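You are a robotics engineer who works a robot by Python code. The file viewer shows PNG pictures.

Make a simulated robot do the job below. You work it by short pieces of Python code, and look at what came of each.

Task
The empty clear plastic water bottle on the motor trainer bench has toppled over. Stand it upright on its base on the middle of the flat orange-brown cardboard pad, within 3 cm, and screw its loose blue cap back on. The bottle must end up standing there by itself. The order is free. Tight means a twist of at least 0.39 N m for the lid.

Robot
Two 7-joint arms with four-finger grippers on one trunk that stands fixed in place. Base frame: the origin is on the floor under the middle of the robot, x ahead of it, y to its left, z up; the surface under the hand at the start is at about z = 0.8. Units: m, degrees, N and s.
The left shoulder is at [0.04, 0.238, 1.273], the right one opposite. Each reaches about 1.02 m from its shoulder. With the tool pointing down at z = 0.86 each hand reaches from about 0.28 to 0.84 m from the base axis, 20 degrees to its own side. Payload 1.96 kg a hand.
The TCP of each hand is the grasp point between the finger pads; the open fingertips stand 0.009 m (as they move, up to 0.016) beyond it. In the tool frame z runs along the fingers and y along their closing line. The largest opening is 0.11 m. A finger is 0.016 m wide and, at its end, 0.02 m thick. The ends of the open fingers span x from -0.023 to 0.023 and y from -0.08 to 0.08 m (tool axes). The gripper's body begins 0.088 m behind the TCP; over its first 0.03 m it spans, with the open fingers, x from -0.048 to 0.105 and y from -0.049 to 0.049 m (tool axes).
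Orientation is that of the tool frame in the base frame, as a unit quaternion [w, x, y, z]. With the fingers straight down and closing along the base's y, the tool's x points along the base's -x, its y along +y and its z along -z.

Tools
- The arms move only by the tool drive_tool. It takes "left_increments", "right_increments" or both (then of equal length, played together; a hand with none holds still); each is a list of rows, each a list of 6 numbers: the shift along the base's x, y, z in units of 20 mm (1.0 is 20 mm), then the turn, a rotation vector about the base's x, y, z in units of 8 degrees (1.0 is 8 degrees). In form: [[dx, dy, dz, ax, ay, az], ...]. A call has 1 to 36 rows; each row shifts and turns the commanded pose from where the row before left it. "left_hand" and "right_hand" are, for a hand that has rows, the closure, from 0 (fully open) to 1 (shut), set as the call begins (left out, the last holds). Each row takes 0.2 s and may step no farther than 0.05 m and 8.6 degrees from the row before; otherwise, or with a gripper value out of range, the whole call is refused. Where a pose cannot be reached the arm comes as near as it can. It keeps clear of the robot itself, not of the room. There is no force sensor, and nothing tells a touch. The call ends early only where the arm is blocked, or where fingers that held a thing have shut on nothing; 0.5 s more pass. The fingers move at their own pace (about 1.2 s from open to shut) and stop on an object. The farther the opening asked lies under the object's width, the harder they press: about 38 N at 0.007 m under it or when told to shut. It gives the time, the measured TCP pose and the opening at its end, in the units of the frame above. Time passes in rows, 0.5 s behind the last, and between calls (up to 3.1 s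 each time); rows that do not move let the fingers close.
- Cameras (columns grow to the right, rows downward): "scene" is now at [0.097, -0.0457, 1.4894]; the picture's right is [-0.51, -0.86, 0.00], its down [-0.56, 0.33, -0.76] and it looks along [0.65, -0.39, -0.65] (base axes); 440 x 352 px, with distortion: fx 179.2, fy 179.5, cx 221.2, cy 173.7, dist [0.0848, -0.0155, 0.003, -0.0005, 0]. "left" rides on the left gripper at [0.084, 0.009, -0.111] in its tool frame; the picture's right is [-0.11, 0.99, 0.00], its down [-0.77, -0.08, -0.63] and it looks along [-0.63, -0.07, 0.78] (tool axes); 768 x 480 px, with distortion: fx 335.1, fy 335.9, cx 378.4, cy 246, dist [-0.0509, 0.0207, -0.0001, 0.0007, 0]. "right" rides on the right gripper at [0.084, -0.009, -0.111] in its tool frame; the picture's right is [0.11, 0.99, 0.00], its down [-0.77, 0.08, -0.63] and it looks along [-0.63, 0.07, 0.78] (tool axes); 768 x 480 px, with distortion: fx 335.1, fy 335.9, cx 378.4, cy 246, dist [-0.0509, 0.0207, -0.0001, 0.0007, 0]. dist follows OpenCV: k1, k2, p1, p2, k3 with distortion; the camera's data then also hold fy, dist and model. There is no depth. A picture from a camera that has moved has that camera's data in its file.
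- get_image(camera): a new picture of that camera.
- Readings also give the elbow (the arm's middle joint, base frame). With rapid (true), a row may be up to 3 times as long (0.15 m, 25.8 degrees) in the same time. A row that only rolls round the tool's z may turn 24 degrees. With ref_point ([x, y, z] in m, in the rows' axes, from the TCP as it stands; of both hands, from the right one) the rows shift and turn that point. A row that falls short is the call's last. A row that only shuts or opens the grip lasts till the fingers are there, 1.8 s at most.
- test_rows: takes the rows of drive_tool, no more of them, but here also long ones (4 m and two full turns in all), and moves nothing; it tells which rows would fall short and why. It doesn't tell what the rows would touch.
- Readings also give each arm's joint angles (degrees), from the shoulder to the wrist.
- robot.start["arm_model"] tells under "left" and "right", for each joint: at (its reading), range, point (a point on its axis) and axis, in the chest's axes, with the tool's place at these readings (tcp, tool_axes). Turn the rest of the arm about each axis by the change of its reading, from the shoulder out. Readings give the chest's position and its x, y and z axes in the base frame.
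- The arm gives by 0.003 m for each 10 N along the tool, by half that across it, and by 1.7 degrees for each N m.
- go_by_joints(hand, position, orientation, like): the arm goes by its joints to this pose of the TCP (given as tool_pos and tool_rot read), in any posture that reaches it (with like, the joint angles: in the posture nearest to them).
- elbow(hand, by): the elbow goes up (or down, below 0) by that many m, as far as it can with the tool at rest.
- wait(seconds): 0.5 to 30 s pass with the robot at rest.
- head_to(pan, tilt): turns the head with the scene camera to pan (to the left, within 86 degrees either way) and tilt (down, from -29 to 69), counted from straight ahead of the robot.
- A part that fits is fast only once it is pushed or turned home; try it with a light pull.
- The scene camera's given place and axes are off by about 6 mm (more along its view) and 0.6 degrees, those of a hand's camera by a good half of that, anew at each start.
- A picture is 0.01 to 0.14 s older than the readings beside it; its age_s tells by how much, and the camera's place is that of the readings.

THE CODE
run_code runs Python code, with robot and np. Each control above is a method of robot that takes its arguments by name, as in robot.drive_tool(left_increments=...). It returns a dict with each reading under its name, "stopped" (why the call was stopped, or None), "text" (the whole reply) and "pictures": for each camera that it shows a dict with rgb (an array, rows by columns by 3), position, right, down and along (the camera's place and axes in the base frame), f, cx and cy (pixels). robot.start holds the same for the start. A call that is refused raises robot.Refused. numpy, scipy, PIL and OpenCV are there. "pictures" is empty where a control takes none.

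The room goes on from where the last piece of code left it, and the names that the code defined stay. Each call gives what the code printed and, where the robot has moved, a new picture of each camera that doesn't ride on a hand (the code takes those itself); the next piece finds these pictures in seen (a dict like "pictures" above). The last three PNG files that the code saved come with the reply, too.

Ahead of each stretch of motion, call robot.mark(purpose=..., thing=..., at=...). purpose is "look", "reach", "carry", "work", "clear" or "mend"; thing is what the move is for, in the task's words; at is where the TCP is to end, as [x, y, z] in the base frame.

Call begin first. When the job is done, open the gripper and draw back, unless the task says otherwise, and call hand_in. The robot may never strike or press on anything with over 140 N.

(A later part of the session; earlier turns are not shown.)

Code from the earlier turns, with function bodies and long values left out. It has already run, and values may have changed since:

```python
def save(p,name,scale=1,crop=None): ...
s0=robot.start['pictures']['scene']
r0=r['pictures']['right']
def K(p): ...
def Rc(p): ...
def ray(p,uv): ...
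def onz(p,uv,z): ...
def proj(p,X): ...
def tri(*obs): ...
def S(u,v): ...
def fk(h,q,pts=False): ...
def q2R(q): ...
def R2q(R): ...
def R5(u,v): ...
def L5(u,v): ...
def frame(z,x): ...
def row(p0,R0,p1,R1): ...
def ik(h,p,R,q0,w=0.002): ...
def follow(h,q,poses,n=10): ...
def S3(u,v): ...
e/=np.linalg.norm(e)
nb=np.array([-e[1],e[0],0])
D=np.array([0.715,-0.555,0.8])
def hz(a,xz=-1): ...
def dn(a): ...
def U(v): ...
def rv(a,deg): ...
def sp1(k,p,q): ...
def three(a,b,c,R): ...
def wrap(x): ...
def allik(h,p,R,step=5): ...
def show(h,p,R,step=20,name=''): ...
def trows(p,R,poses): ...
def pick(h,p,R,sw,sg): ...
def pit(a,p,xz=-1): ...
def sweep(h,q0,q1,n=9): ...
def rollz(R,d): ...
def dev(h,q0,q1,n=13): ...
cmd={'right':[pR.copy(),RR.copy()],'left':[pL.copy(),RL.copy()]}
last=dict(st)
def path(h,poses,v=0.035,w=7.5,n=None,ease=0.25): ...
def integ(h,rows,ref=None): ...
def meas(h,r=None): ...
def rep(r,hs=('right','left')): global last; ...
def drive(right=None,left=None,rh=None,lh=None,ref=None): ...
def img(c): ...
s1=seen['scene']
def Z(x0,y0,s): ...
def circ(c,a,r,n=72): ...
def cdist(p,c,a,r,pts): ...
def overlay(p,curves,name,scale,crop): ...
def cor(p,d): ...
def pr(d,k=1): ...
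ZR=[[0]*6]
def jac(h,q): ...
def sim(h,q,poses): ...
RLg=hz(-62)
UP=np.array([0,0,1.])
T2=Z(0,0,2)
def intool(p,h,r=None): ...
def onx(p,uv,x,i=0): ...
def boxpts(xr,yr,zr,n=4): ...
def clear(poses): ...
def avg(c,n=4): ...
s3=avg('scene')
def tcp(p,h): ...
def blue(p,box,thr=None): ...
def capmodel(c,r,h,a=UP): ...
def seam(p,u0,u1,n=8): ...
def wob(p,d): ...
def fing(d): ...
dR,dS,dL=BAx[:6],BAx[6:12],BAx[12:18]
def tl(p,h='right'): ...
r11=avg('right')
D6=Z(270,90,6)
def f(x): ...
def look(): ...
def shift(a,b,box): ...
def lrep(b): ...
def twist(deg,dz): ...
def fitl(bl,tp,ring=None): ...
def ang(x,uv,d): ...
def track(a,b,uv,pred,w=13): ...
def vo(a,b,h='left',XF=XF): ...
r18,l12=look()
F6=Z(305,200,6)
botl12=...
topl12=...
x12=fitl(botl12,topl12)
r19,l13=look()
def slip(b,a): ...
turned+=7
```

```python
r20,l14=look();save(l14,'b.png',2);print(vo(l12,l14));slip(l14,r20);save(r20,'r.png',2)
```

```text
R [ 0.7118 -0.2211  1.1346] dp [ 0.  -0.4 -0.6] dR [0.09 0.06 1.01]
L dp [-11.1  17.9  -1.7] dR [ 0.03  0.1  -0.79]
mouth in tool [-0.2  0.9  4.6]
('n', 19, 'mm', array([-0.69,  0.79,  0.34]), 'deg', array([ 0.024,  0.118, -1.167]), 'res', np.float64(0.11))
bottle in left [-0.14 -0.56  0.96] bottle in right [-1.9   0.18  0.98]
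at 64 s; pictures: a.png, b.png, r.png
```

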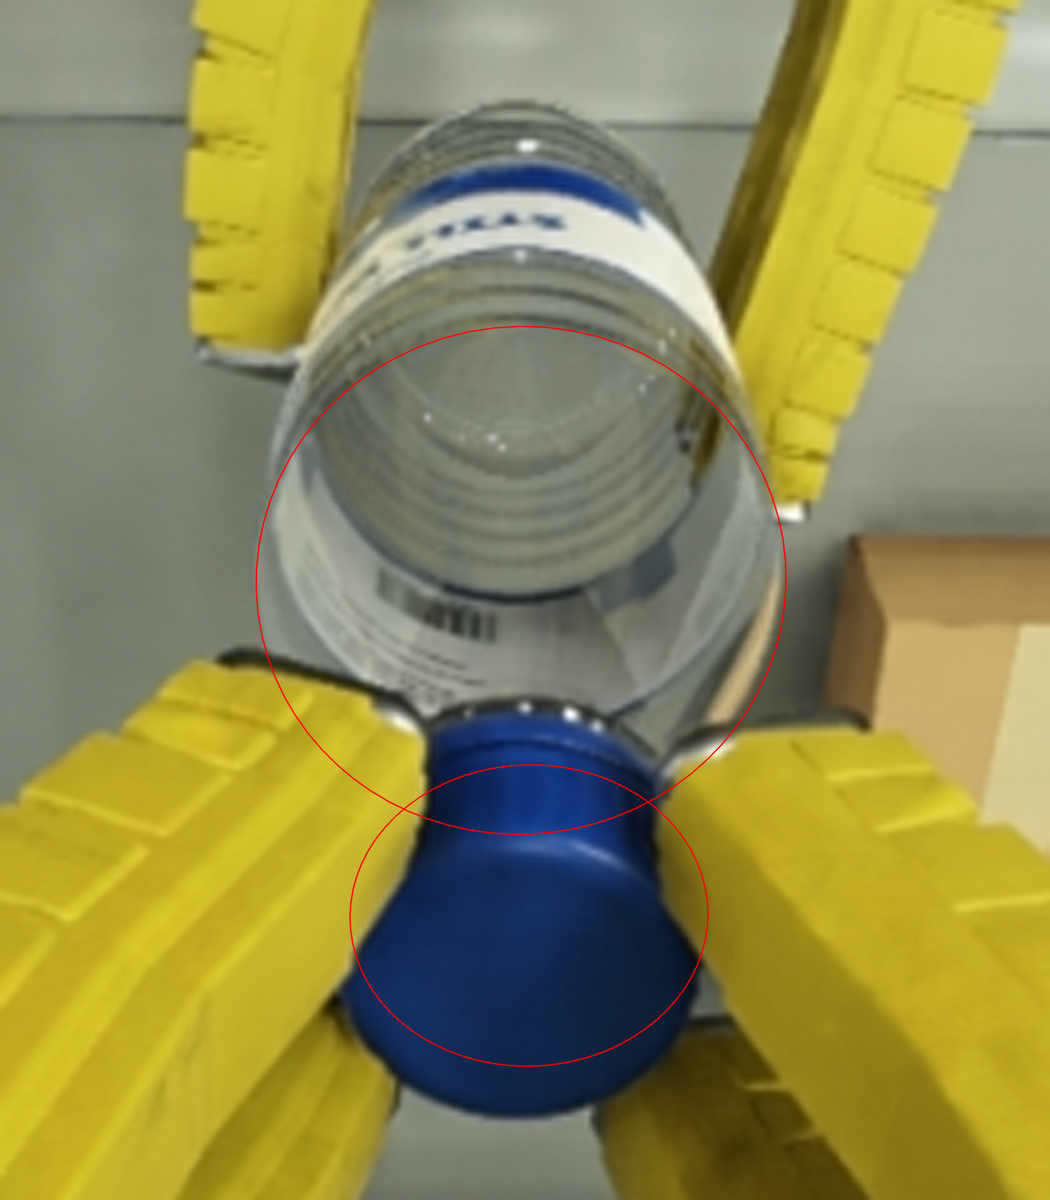

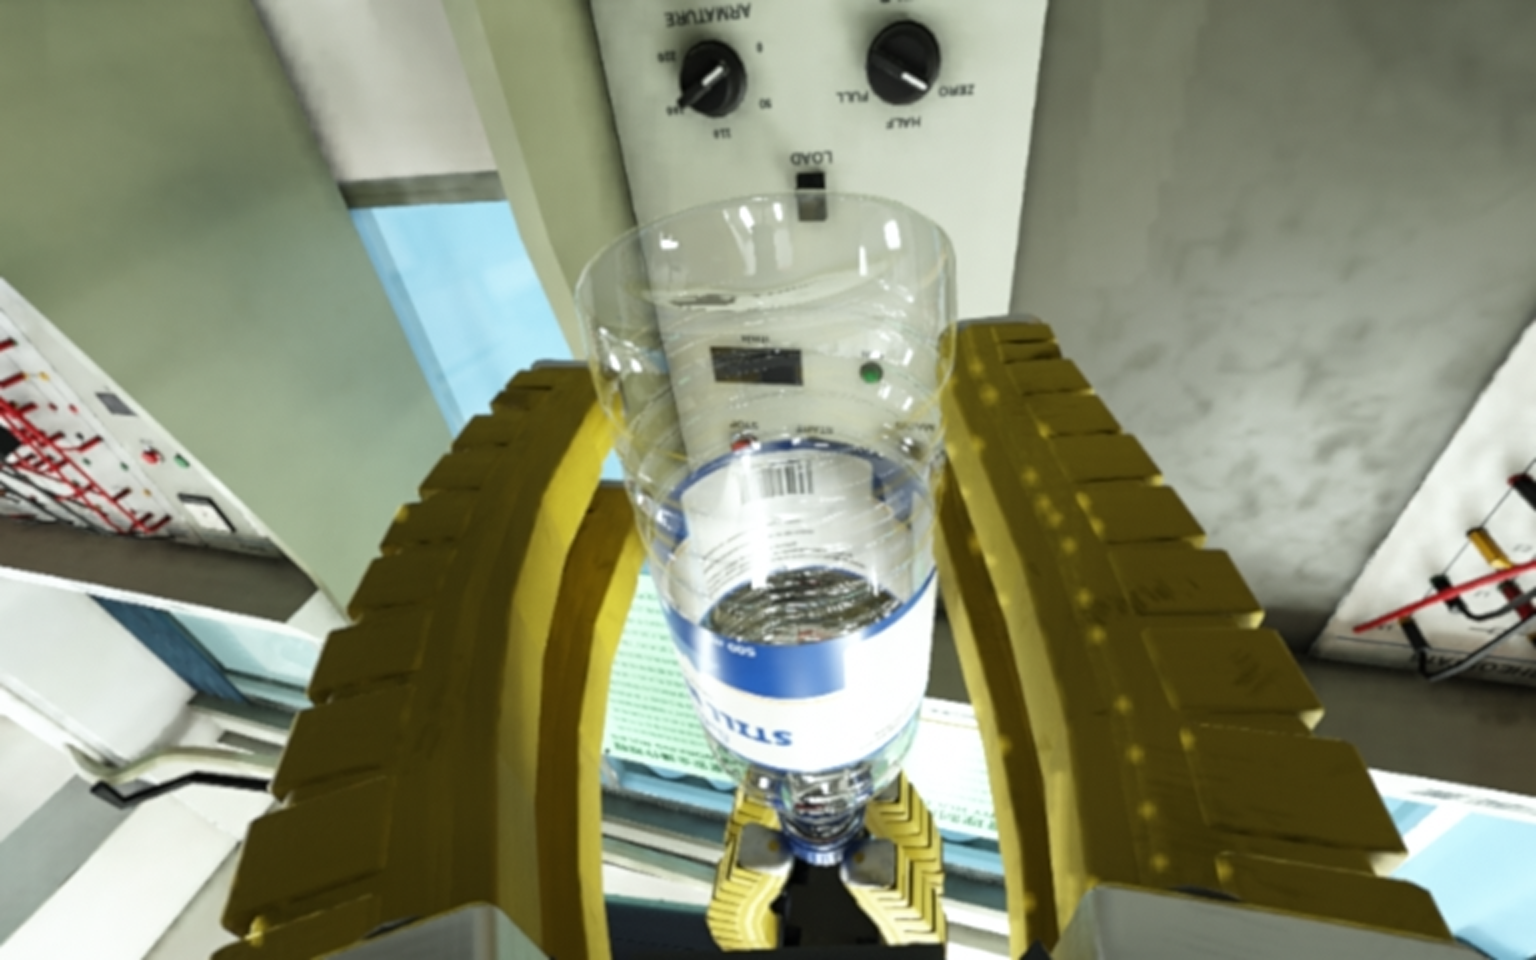

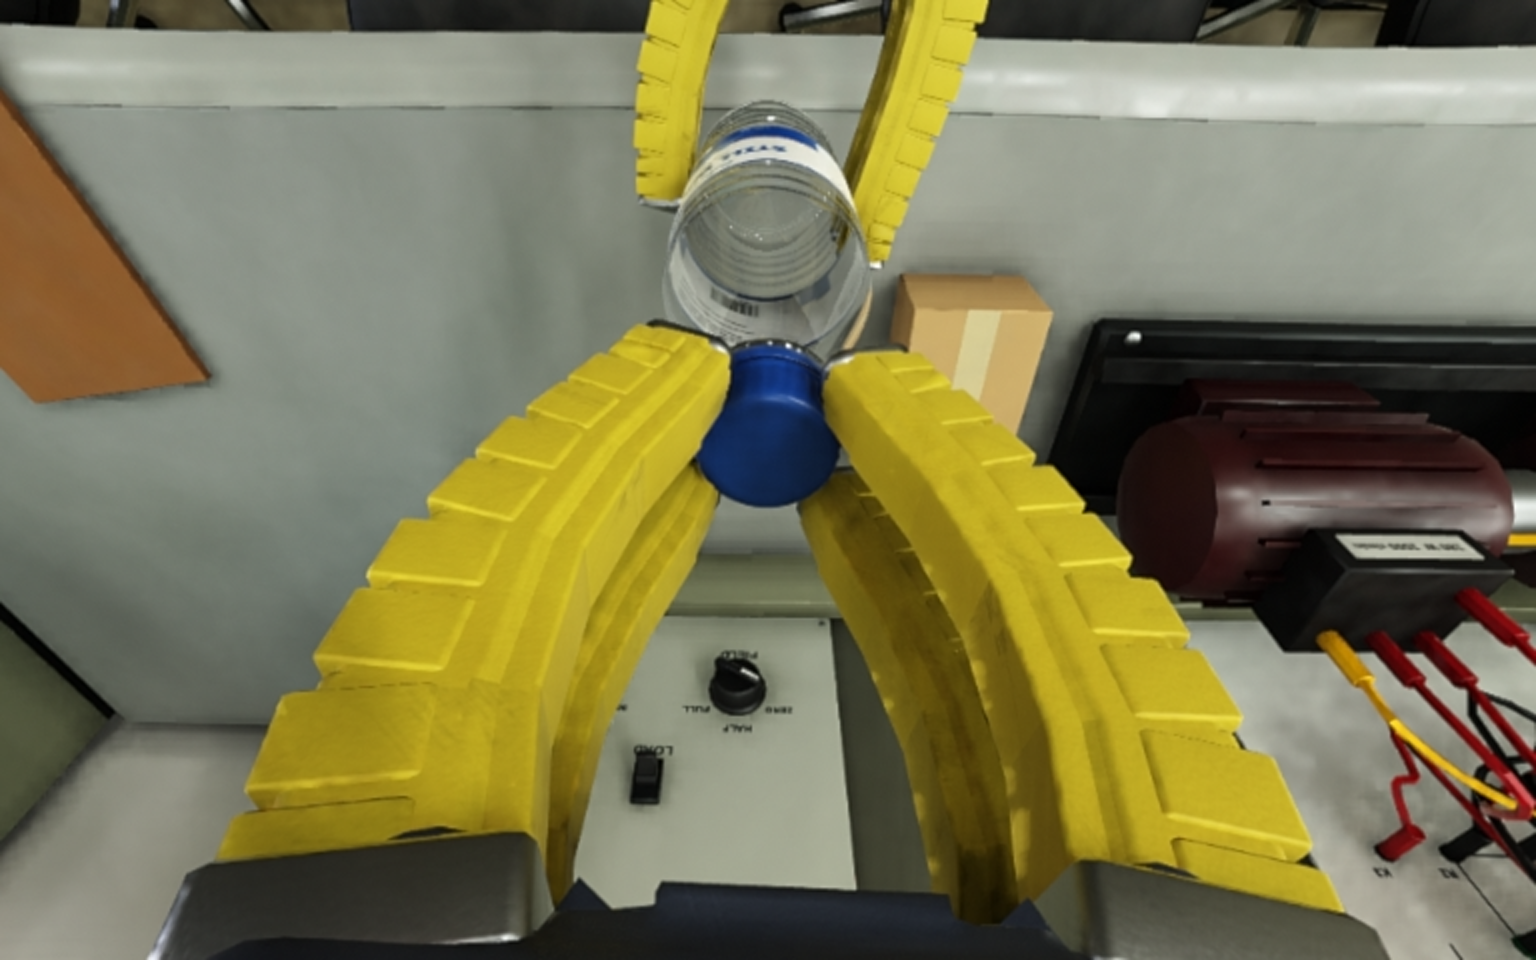

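```python
P8=Z(250,175,8);sc=cor(s3,dS)
print('far-left',tri((sc,P8(187,136)),(cor(r0,dR),(335,102)),(cor(r20,dR),T2(207,379)),(cor(r11,dR),D6(672,1220))))
print('far-right',tri((sc,P8(429,162)),(cor(r0,dR),(240,70)),(cor(r20,dR),T2(36,402)),(cor(r11,dR),(553/1.5,505/1.5))))
Cn=np.array([onz(sc,P8(*u),0.803) for u in [(187,136),(429,162),(514,468),(220,432)]]);print(Cn,Cn.mean(0),np.linalg.norm(Cn-np.roll(Cn,1,0),axis=1))
for u in [(85,10),(90,230),(72,20)]:
    X=onz(cor(r0,dR),u,0.8);print('neighbour',X,(X-D)@e,(X-D)@nb)
save(r20,'a.png',8,(0,110,120,215));save(avg('scene'),'s.png',3)
```

```text
far-left (array([ 0.5145, -0.6266,  0.8018]), [array([0.403 , 0.2322]), array([1.0691, 1.5539]), array([ 0.4982, -0.144 ]), array([-0.4086,  0.3141])])
far-right (array([ 0.4216, -0.7426,  0.8024]), [array([ 0.1657, -0.0673]), array([-0.1702,  1.7312]), array([1.0513, 0.8255]), array([-1.6489, -0.6666])])
[[ 0.516  -0.625   0.803 ]
 [ 0.4214 -0.7409  0.803 ]
 [ 0.2547 -0.6013  0.803 ]
 [ 0.3457 -0.4847  0.803 ]] [ 0.3845 -0.613   0.803 ] [0.2207 0.1496 0.2174 0.1479]
neighbour [ 0.2811 -0.8991  0.8   ] -0.5513589249990212 0.051788589039694535
neighbour [ 0.5621 -1.2131  0.8   ] -0.5656894369289093 -0.3693436394101812
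neighbour [ 0.2833 -0.926   0.8   ] -0.568398193362201 0.03085743764510837
at 64 s; pictures: a.png, s.png
```

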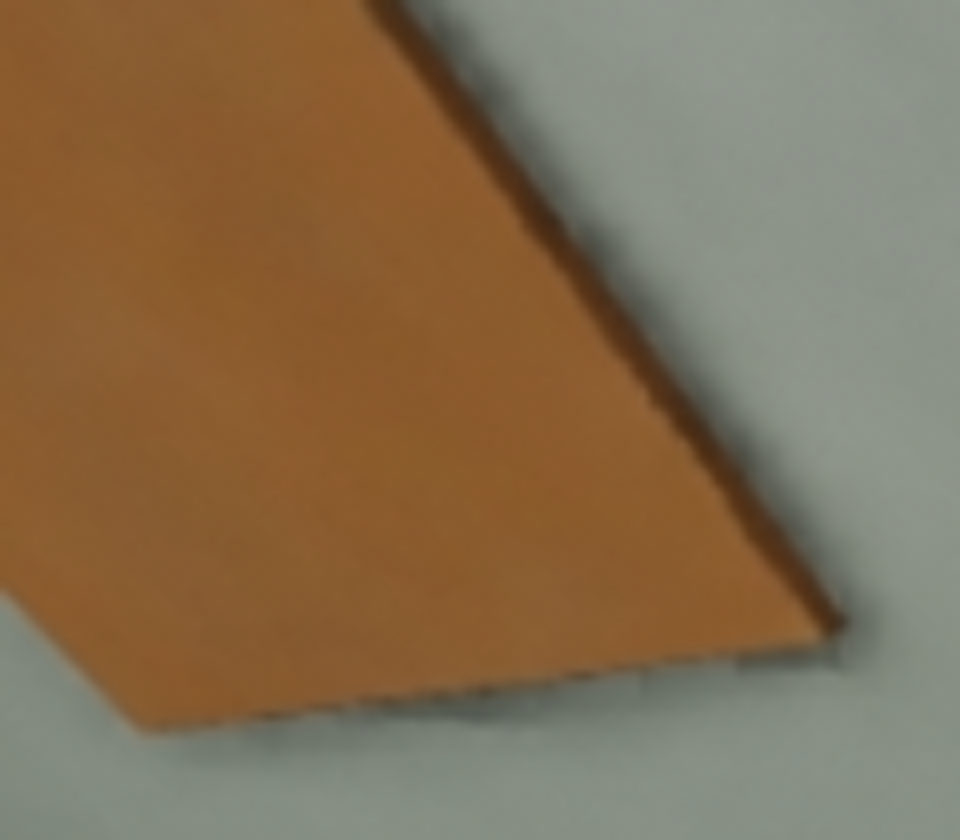

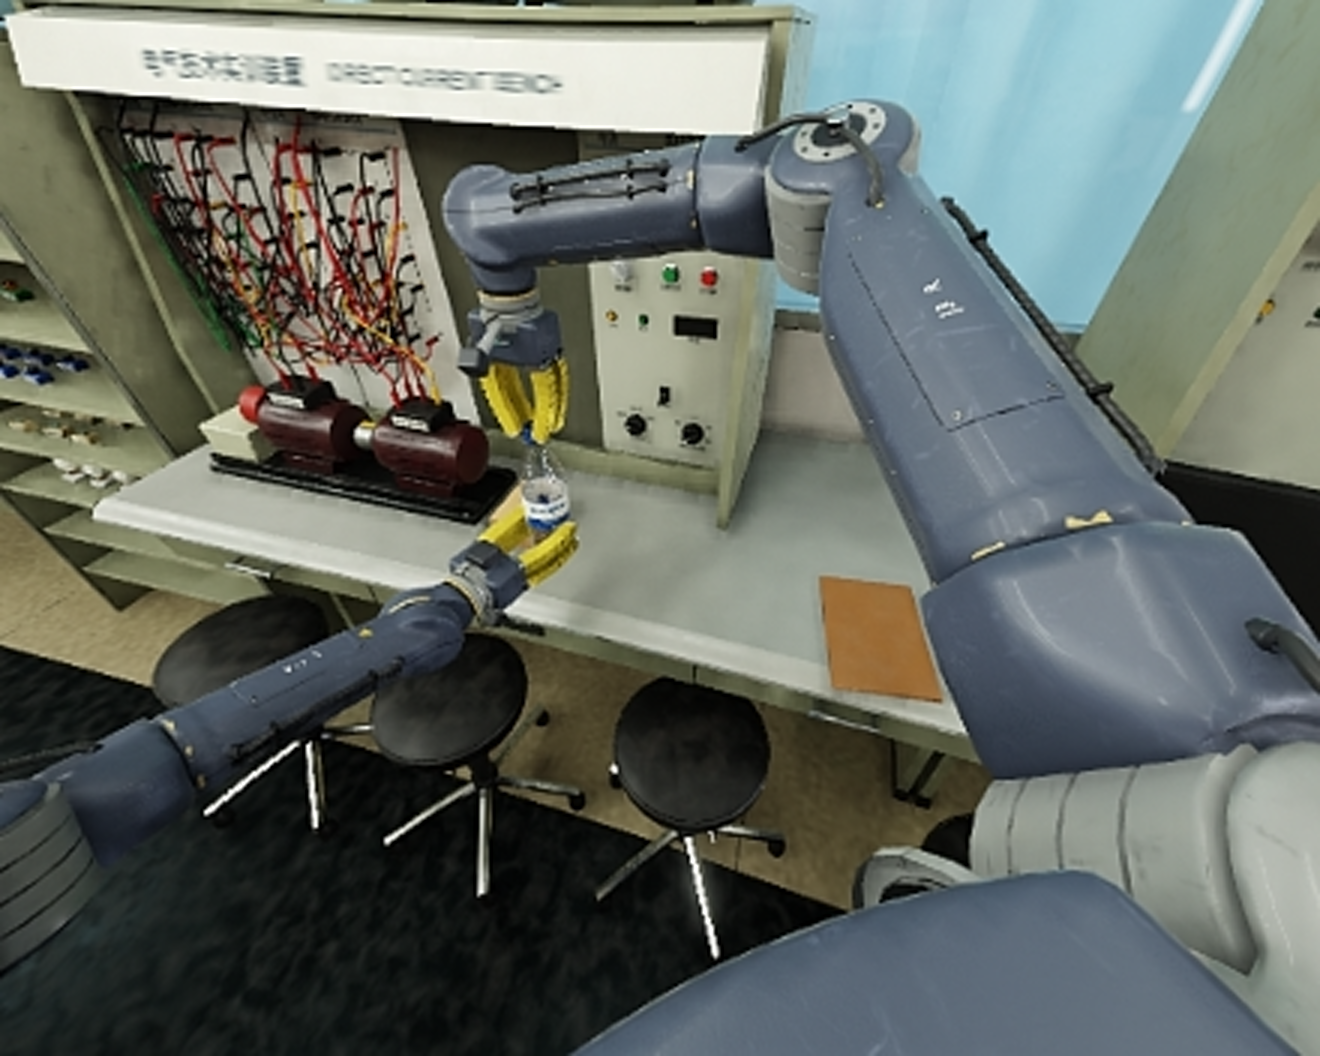

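```python
PAD=np.array([0.384,-0.614,0.8025]);BAX=U([0.026,0,1]);BASE=np.array([0.0005,0,0.012])+BAX*0.211
def padpose(yaw,h):
    R=dn(yaw)@rv([0,1,0],-np.degrees(np.arcsin(BAX[0])));return PAD+UP*h-R@BASE,R
print(padpose(126,0)[0],padpose(126,0)[1]@BAX)
for yaw in (126,150):
    rw=path('right',[padpose(yaw,0.02)],v=0.03)
    print(yaw,len(rw),robot.test_rows(right_increments=rw+[[0,0,-1,0,0,0],[0,0,4,0,0,0]])['text'])
print(sim('right',last['right_joint angles'],integ('right',rw)).round(0)[::2])
```

```text
[ 0.3841 -0.6142  1.0255] [ 0. -0. -1.]
126 20 every row is in reach
150 20 every row is in reach
[[ 112.   27. -119.   74.  143.  -95.  121.]
 [ 114.   34. -120.   82.  140.  -93.  120.]
 [ 115.   41. -120.   90.  136.  -92.  118.]
 [ 116.   49. -121.   97.  133.  -93.  116.]
 [ 118.   56. -122.  103.  131.  -94.  113.]
 [ 119.   64. -123.  107.  128.  -96.  109.]
 [ 120.   72. -123.  110.  127.  -99.  104.]
 [ 122.   80. -124.  112.  126. -103.   98.]
 [ 124.   87. -123.  112.  125. -108.   92.]
 [ 125.   94. -122.  112.  124. -112.   86.]]
at 64 s; pictures: scene
```

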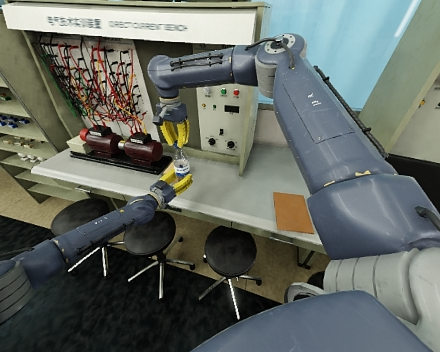

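```python
T=cmd['left'][0]-0.12*RLg[:,2]
robot.mark(purpose='clear',thing='the water bottle',at=[float(v) for v in T])
r=drive(left=ZR*2+path('left',[(T,RLg)],v=0.03),lh=0.0)
pp,RP=padpose(130,0.016)
rw=path('right',[((cmd['right'][0]+pp)/2+[0,0,0.02],dn(128)),(pp,RP)],v=0.03)
t=robot.test_rows(right_increments=rw)['text'];print(t)
if t=='every row is in reach' and last['right_opening']>0.014:
    robot.mark(purpose='carry',thing='the water bottle',at=[float(v) for v in padpose(130,0)[0]])
    r=drive(right=rw)
```

```text
t 66.8 stopped None
  right [ 0.7123 -0.2206  1.1327] dp mm [ 0.5  0.  -2.5] dR [ 0.1  -0.05 -0.26] open 0.0161 q [ 111.9   26.2 -119.1   71.7  143.6  -94.9  120.9] el [ 0.42 -0.41  1.41]
  left [ 0.6482 -0.1083  0.9577] dp mm [-3.9  0.5 -0.4] dR [ 0.07 -0.04 -0.05] open 0.1098 q [ 52.1  23.8 -80.9  89.   72.5   9.  -21.4] el [0.37 0.39 1.02]
every row is in reach
t 71.2 stopped None
  right [ 0.384  -0.6144  1.0406] dp mm [-0.1 -0.3 -0.9] dR [-0.02  0.36 -0.06] open 0.0161 q [ 121.    94.4 -119.6  111.5  123.7 -112.1  104.2] el [ 0.04 -0.68  1.26]
  left [ 0.6481 -0.1086  0.9577] dp mm [-4.   0.2 -0.4] dR [ 0.07 -0.04 -0.05] open 0.1098 q [ 52.3  23.8 -81.1  88.9  72.4   9.2 -21.2] el [0.38 0.39 1.02]
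at 71 s; pictures: scene
```

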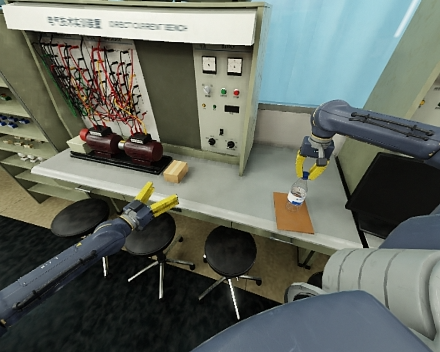

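```python
r21=avg('right');s5=avg('scene');p,R=tcp(r21,'right');print(p,cmd['right'][0],p+R@BASE)
b=p+R@BASE;a=-R@BAX
cs=[circ(b+a*d,a,r) for d,r in [(0,0.026),(0.066,0.032),(0.116,0.032)]]+[np.vstack([Cn,Cn[:1]])]
overlay(cor(r21,dR),cs,'a.png',3,(180,0,600,280));overlay(cor(s5,dS),cs,'b.png',8,(250,130,370,250))
```

```text
[ 0.3827 -0.6139  1.0416] [ 0.3841 -0.6141  1.0415] [ 0.3815 -0.6137  0.8186]
at 71 s; pictures: a.png, b.png
```

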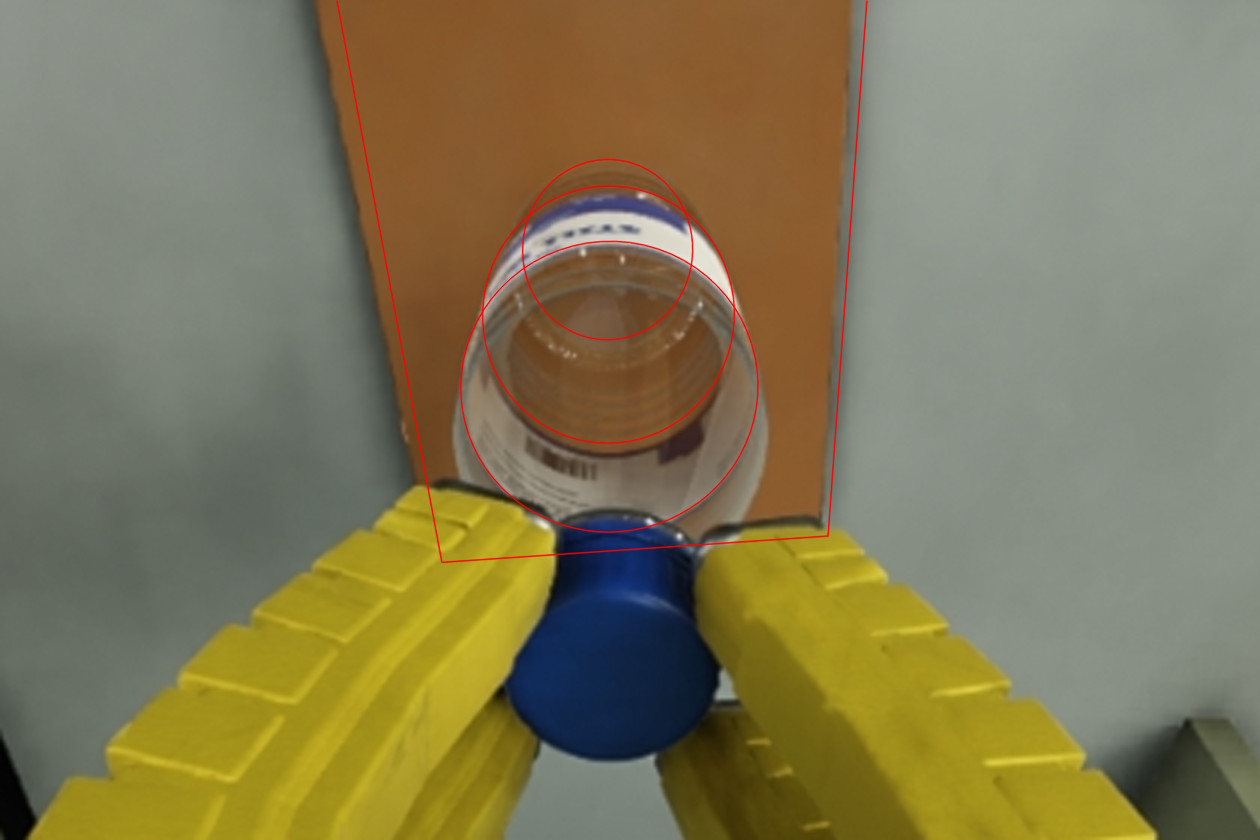

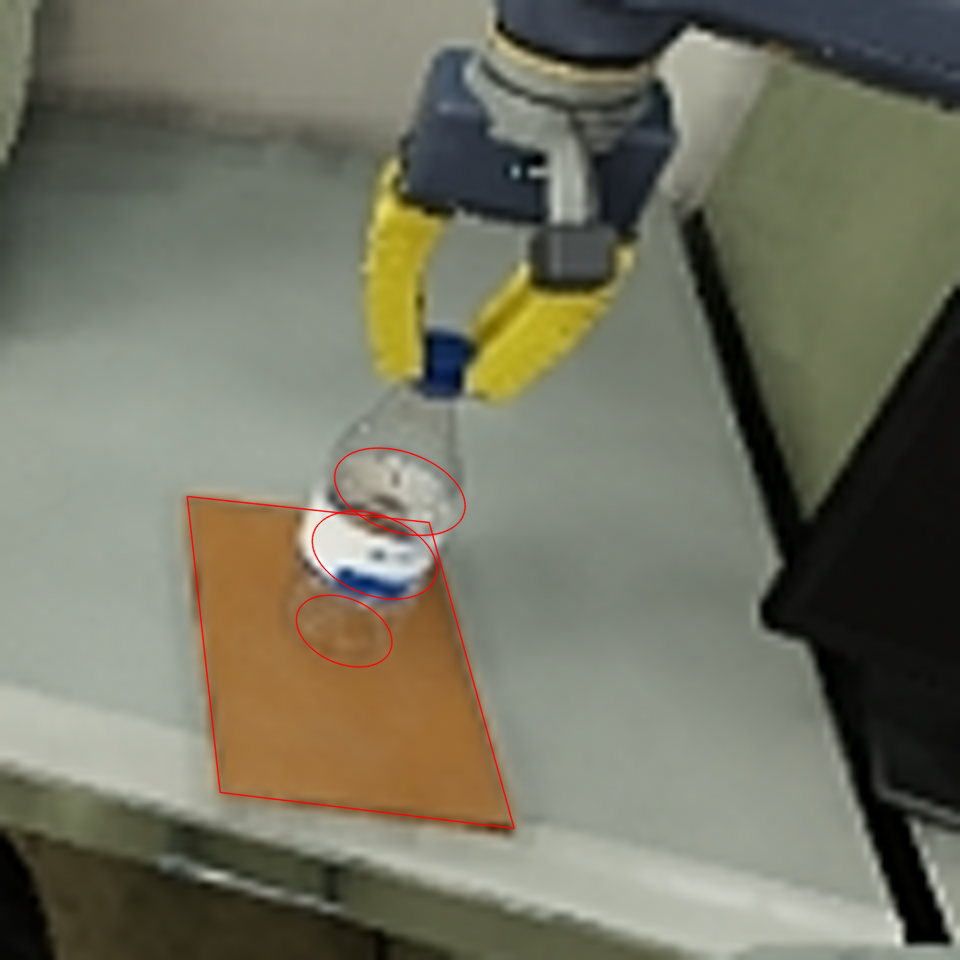

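```python
sh=-0.003*RP[:,1]
r=drive(right=[[sh[0]/0.02,sh[1]/0.02,-0.35,0,0,0],[0,0,-0.25,0,0,0],[0,0,-0.15,0,0,0],[0,0,-0.1,0,0,0],[0,0,-0.05,0,0,0]])
```

```text
t 72.4 stopped None
  right [ 0.3832 -0.6169  1.0253] dp mm [ 1.4 -0.8  1.8] dR [ 0.19  0.01 -0.05] open 0.0164 q [ 119.7   94.7 -120.4  111.1  121.2 -108.8  101.9] el [ 0.04 -0.68  1.25]
  left [ 0.6479 -0.1084  0.9579] dp mm [-4.2  0.4 -0.2] dR [-0.04 -0.07 -0.16] open 0.1098 q [ 52.2  23.8 -81.1  88.9  72.4   9.2 -21.2] el [0.38 0.39 1.02]
at 72 s; pictures: scene
```

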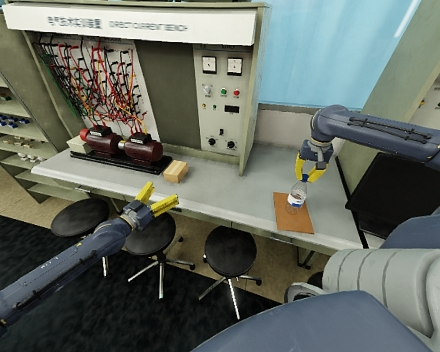

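```python
r22=avg('right');s6=avg('scene');p,R=tcp(r22,'right');print(p,cmd['right'][0],p+R@BASE)
print('bottle in right',shift(r21,r22,(358,62,415,80)),'cap',shift(r21,r22,(350,215,420,258)))
sv=shift(s5,s6,(303,138,333,165));X=tcp(r21,'right')[0]+RP@[0.04,0,-0.11];print('hand in scene',sv,proj(cor(s5,dS),X+sh-UP*0.018)-proj(cor(s5,dS),X))
save(r22,'a.png',3,(180,0,600,280));save(s6,'b.png',8,(250,130,370,250))
```

```text
[ 0.3838 -0.6166  1.0272] [ 0.3818 -0.6161  1.0235] [ 0.3844 -0.6158  0.8042]
bottle in right [-2.19 -0.98  0.99] cap [-0.19  0.53  0.99]
hand in scene [-0.7   3.47  0.93] [[-0.9557  4.6365]]
at 72 s; pictures: a.png, b.png
```

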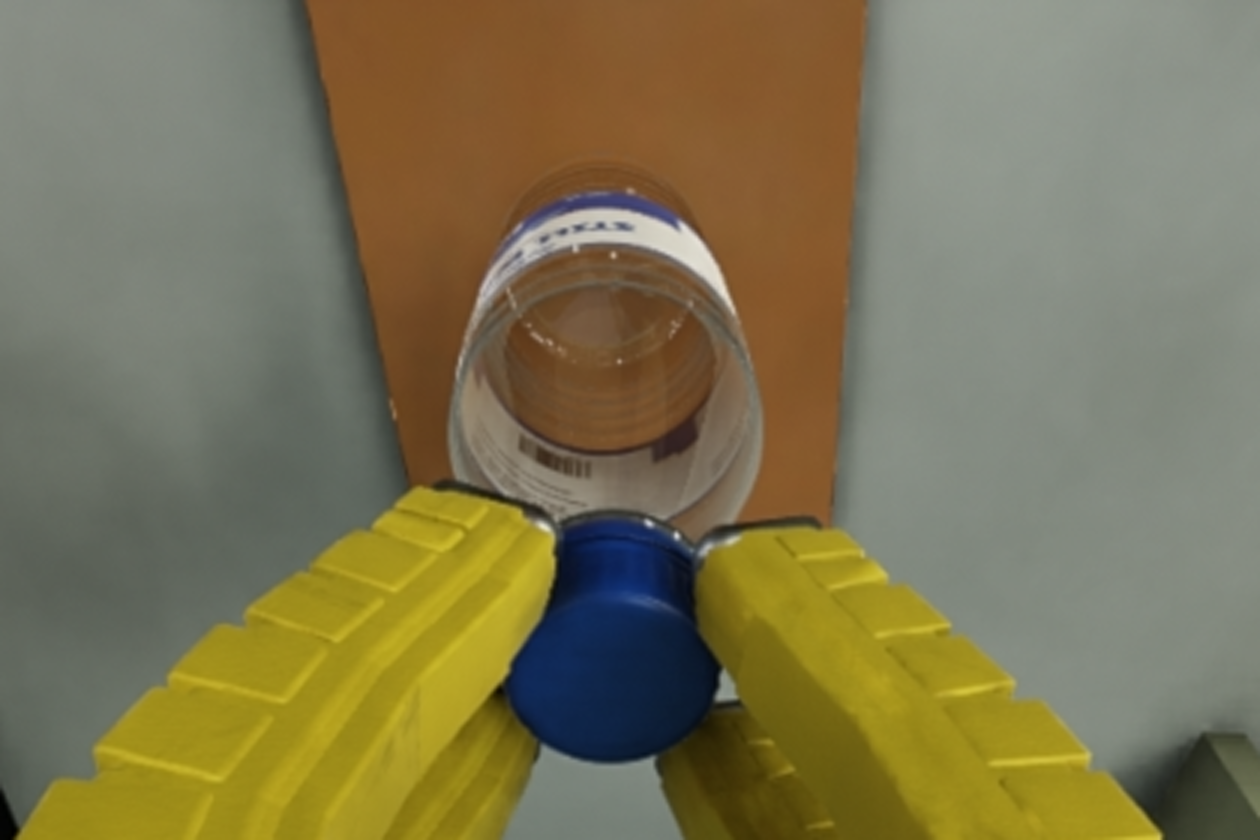

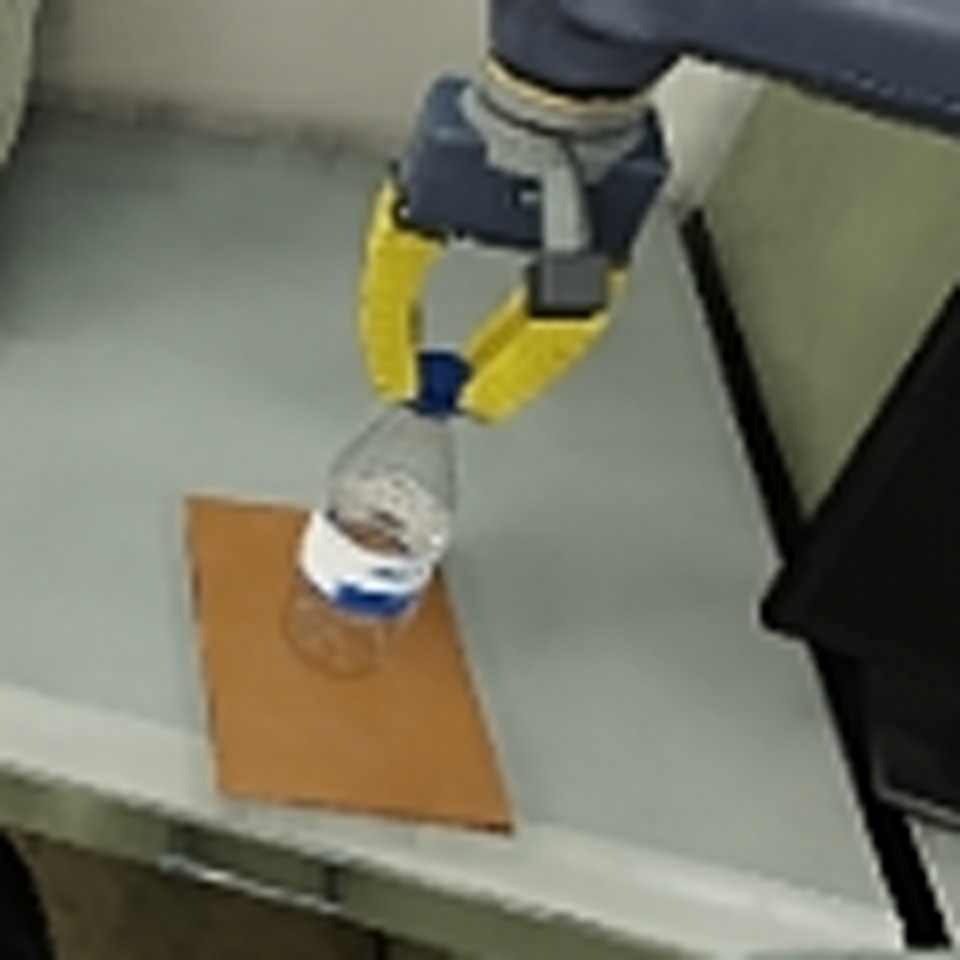

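```python
T=cmd['right'][0]+UP*0.093
robot.mark(purpose='clear',thing='the water bottle',at=[float(v) for v in T])
r=drive(right=[[0,0,0.15,0,0,0]]+ZR*4+[[0,0,z,0,0,0] for z in (0.4,0.8,1.1,1.1,0.7,0.4)],rh=0.0)
```

```text
t 75.0 stopped None
  right [ 0.3824 -0.6166  1.1129] dp mm [ 0.6 -0.5 -3.6] dR [ 0.14 -0.09  0.2 ] open 0.1099 q [ 120.4   93.7 -107.7  110.6  136.7 -127.3  112.5] el [ 0.05 -0.68  1.27]
  left [ 0.6482 -0.1086  0.9577] dp mm [-3.9  0.2 -0.4] dR [ 0.07 -0.04 -0.05] open 0.1098 q [ 52.3  23.8 -81.1  88.9  72.4   9.2 -21.2] el [0.38 0.39 1.02]
at 75 s; pictures: scene
```

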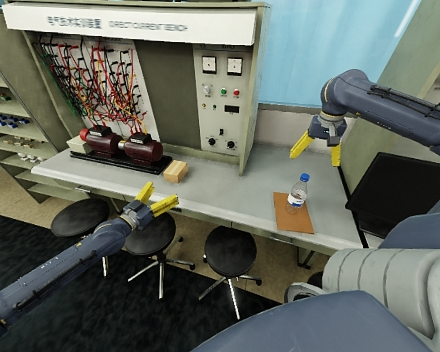

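```python
r23=avg('right');s7=avg('scene')
b=np.array([0.3825,-0.6165,0.804])
cs=[circ(b+UP*d,UP,r) for d,r in [(0,0.026),(0.066,0.032),(0.116,0.032),(0.217,0.015)]]+[np.vstack([Cn,Cn[:1]])]
overlay(cor(r23,dR),cs,'a.png',3,(180,0,600,280));overlay(cor(s7,dS),cs,'b.png',8,(250,130,370,250))
cp_=blue(r23,(350,100,430,190),0.35);c_=(cp_.max(0)+cp_.min(0))/2;X=onz(cor(r23,dR),c_,1.012);print('cap',X,'from pad middle mm',((X-Cn.mean(0))[:2]*1000).round(1))
print('carton',shift(s0,s7,(160,157,190,174)),'pad',shift(s3,s7,(272,222,318,238)),'panel',shift(s1,s7,(222,55,248,150)))
save(np.hstack([s0['rgb'][40:220,30:260],s7['rgb'][40:220,30:260]]),'c.png',3)
```

```text
cap [ 0.3842 -0.6188  1.012 ] from pad middle mm [-0.3 -5.8]
carton [0.02 0.04 0.99] pad [-0.01  0.06  0.99] panel [-0.02  0.02  0.95]
at 75 s; pictures: a.png, b.png, c.png
```

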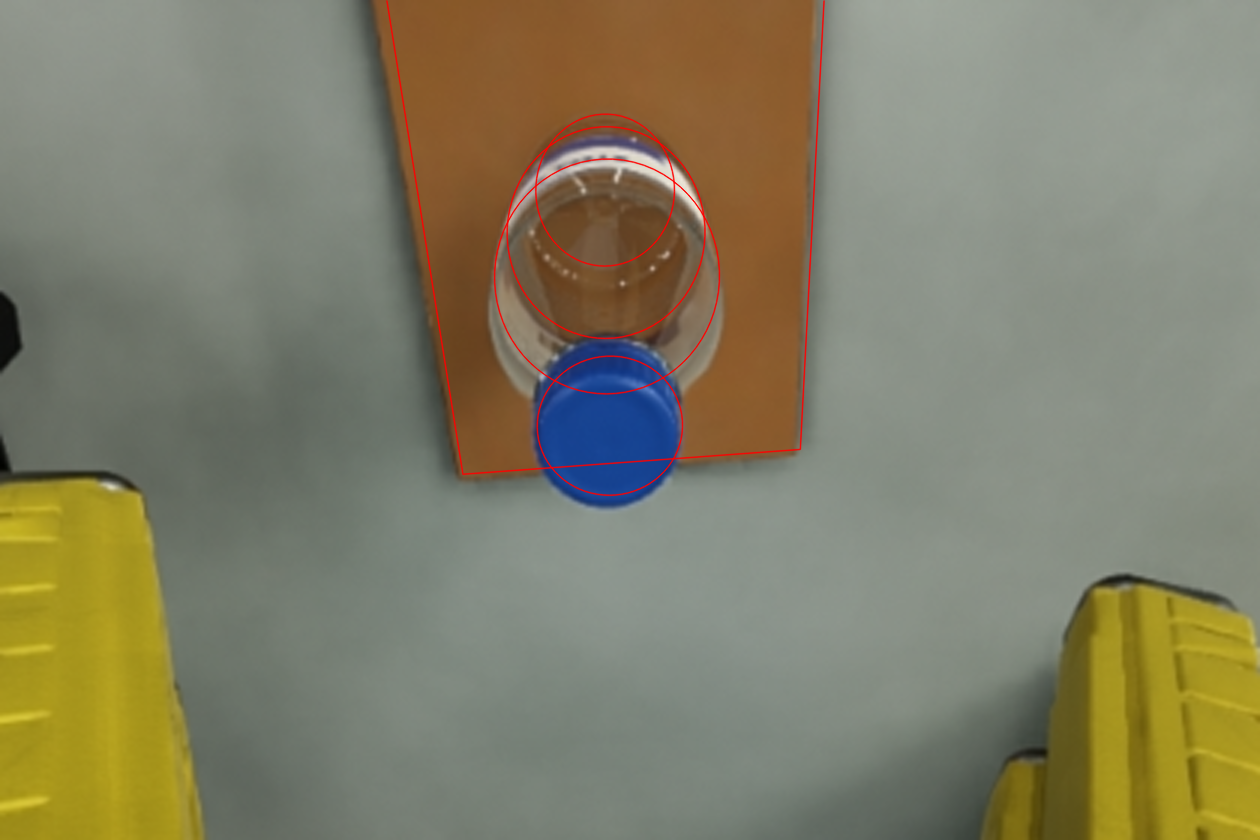

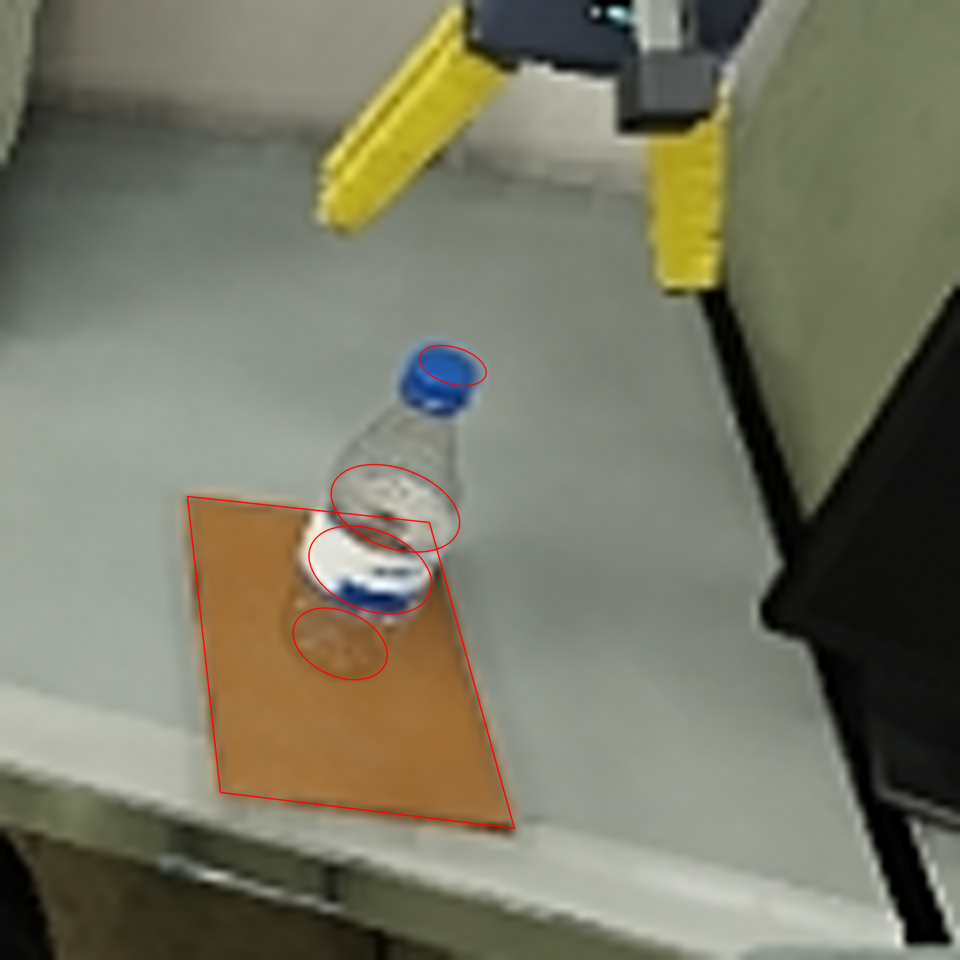

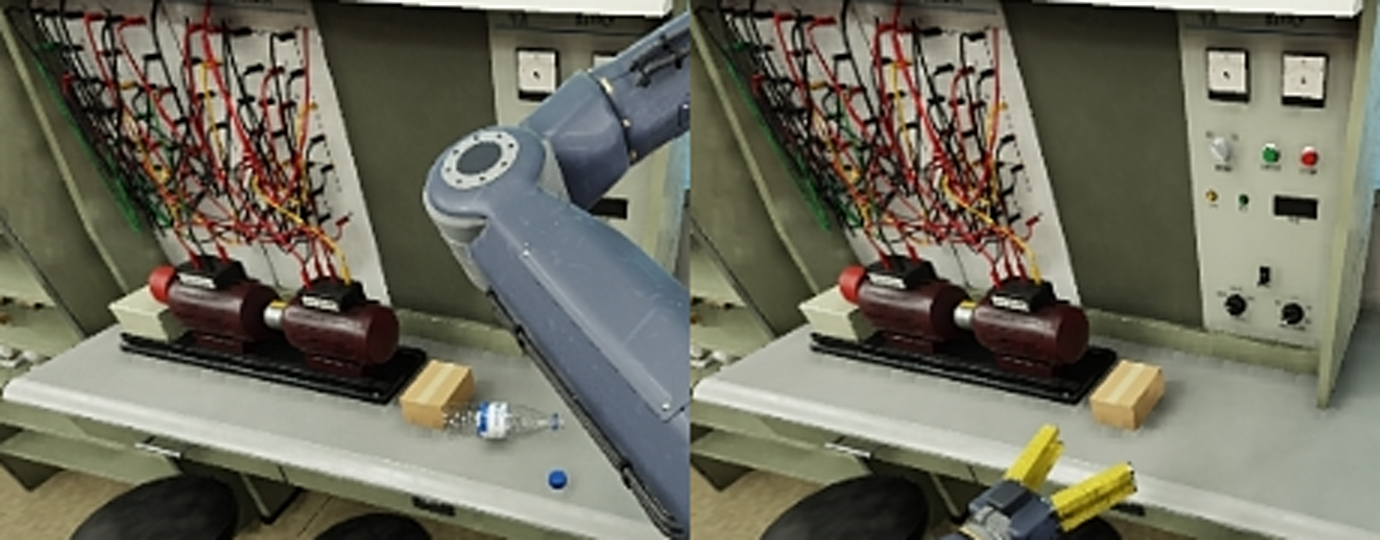

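Request:
hand_in()

```text
Handed in.
```

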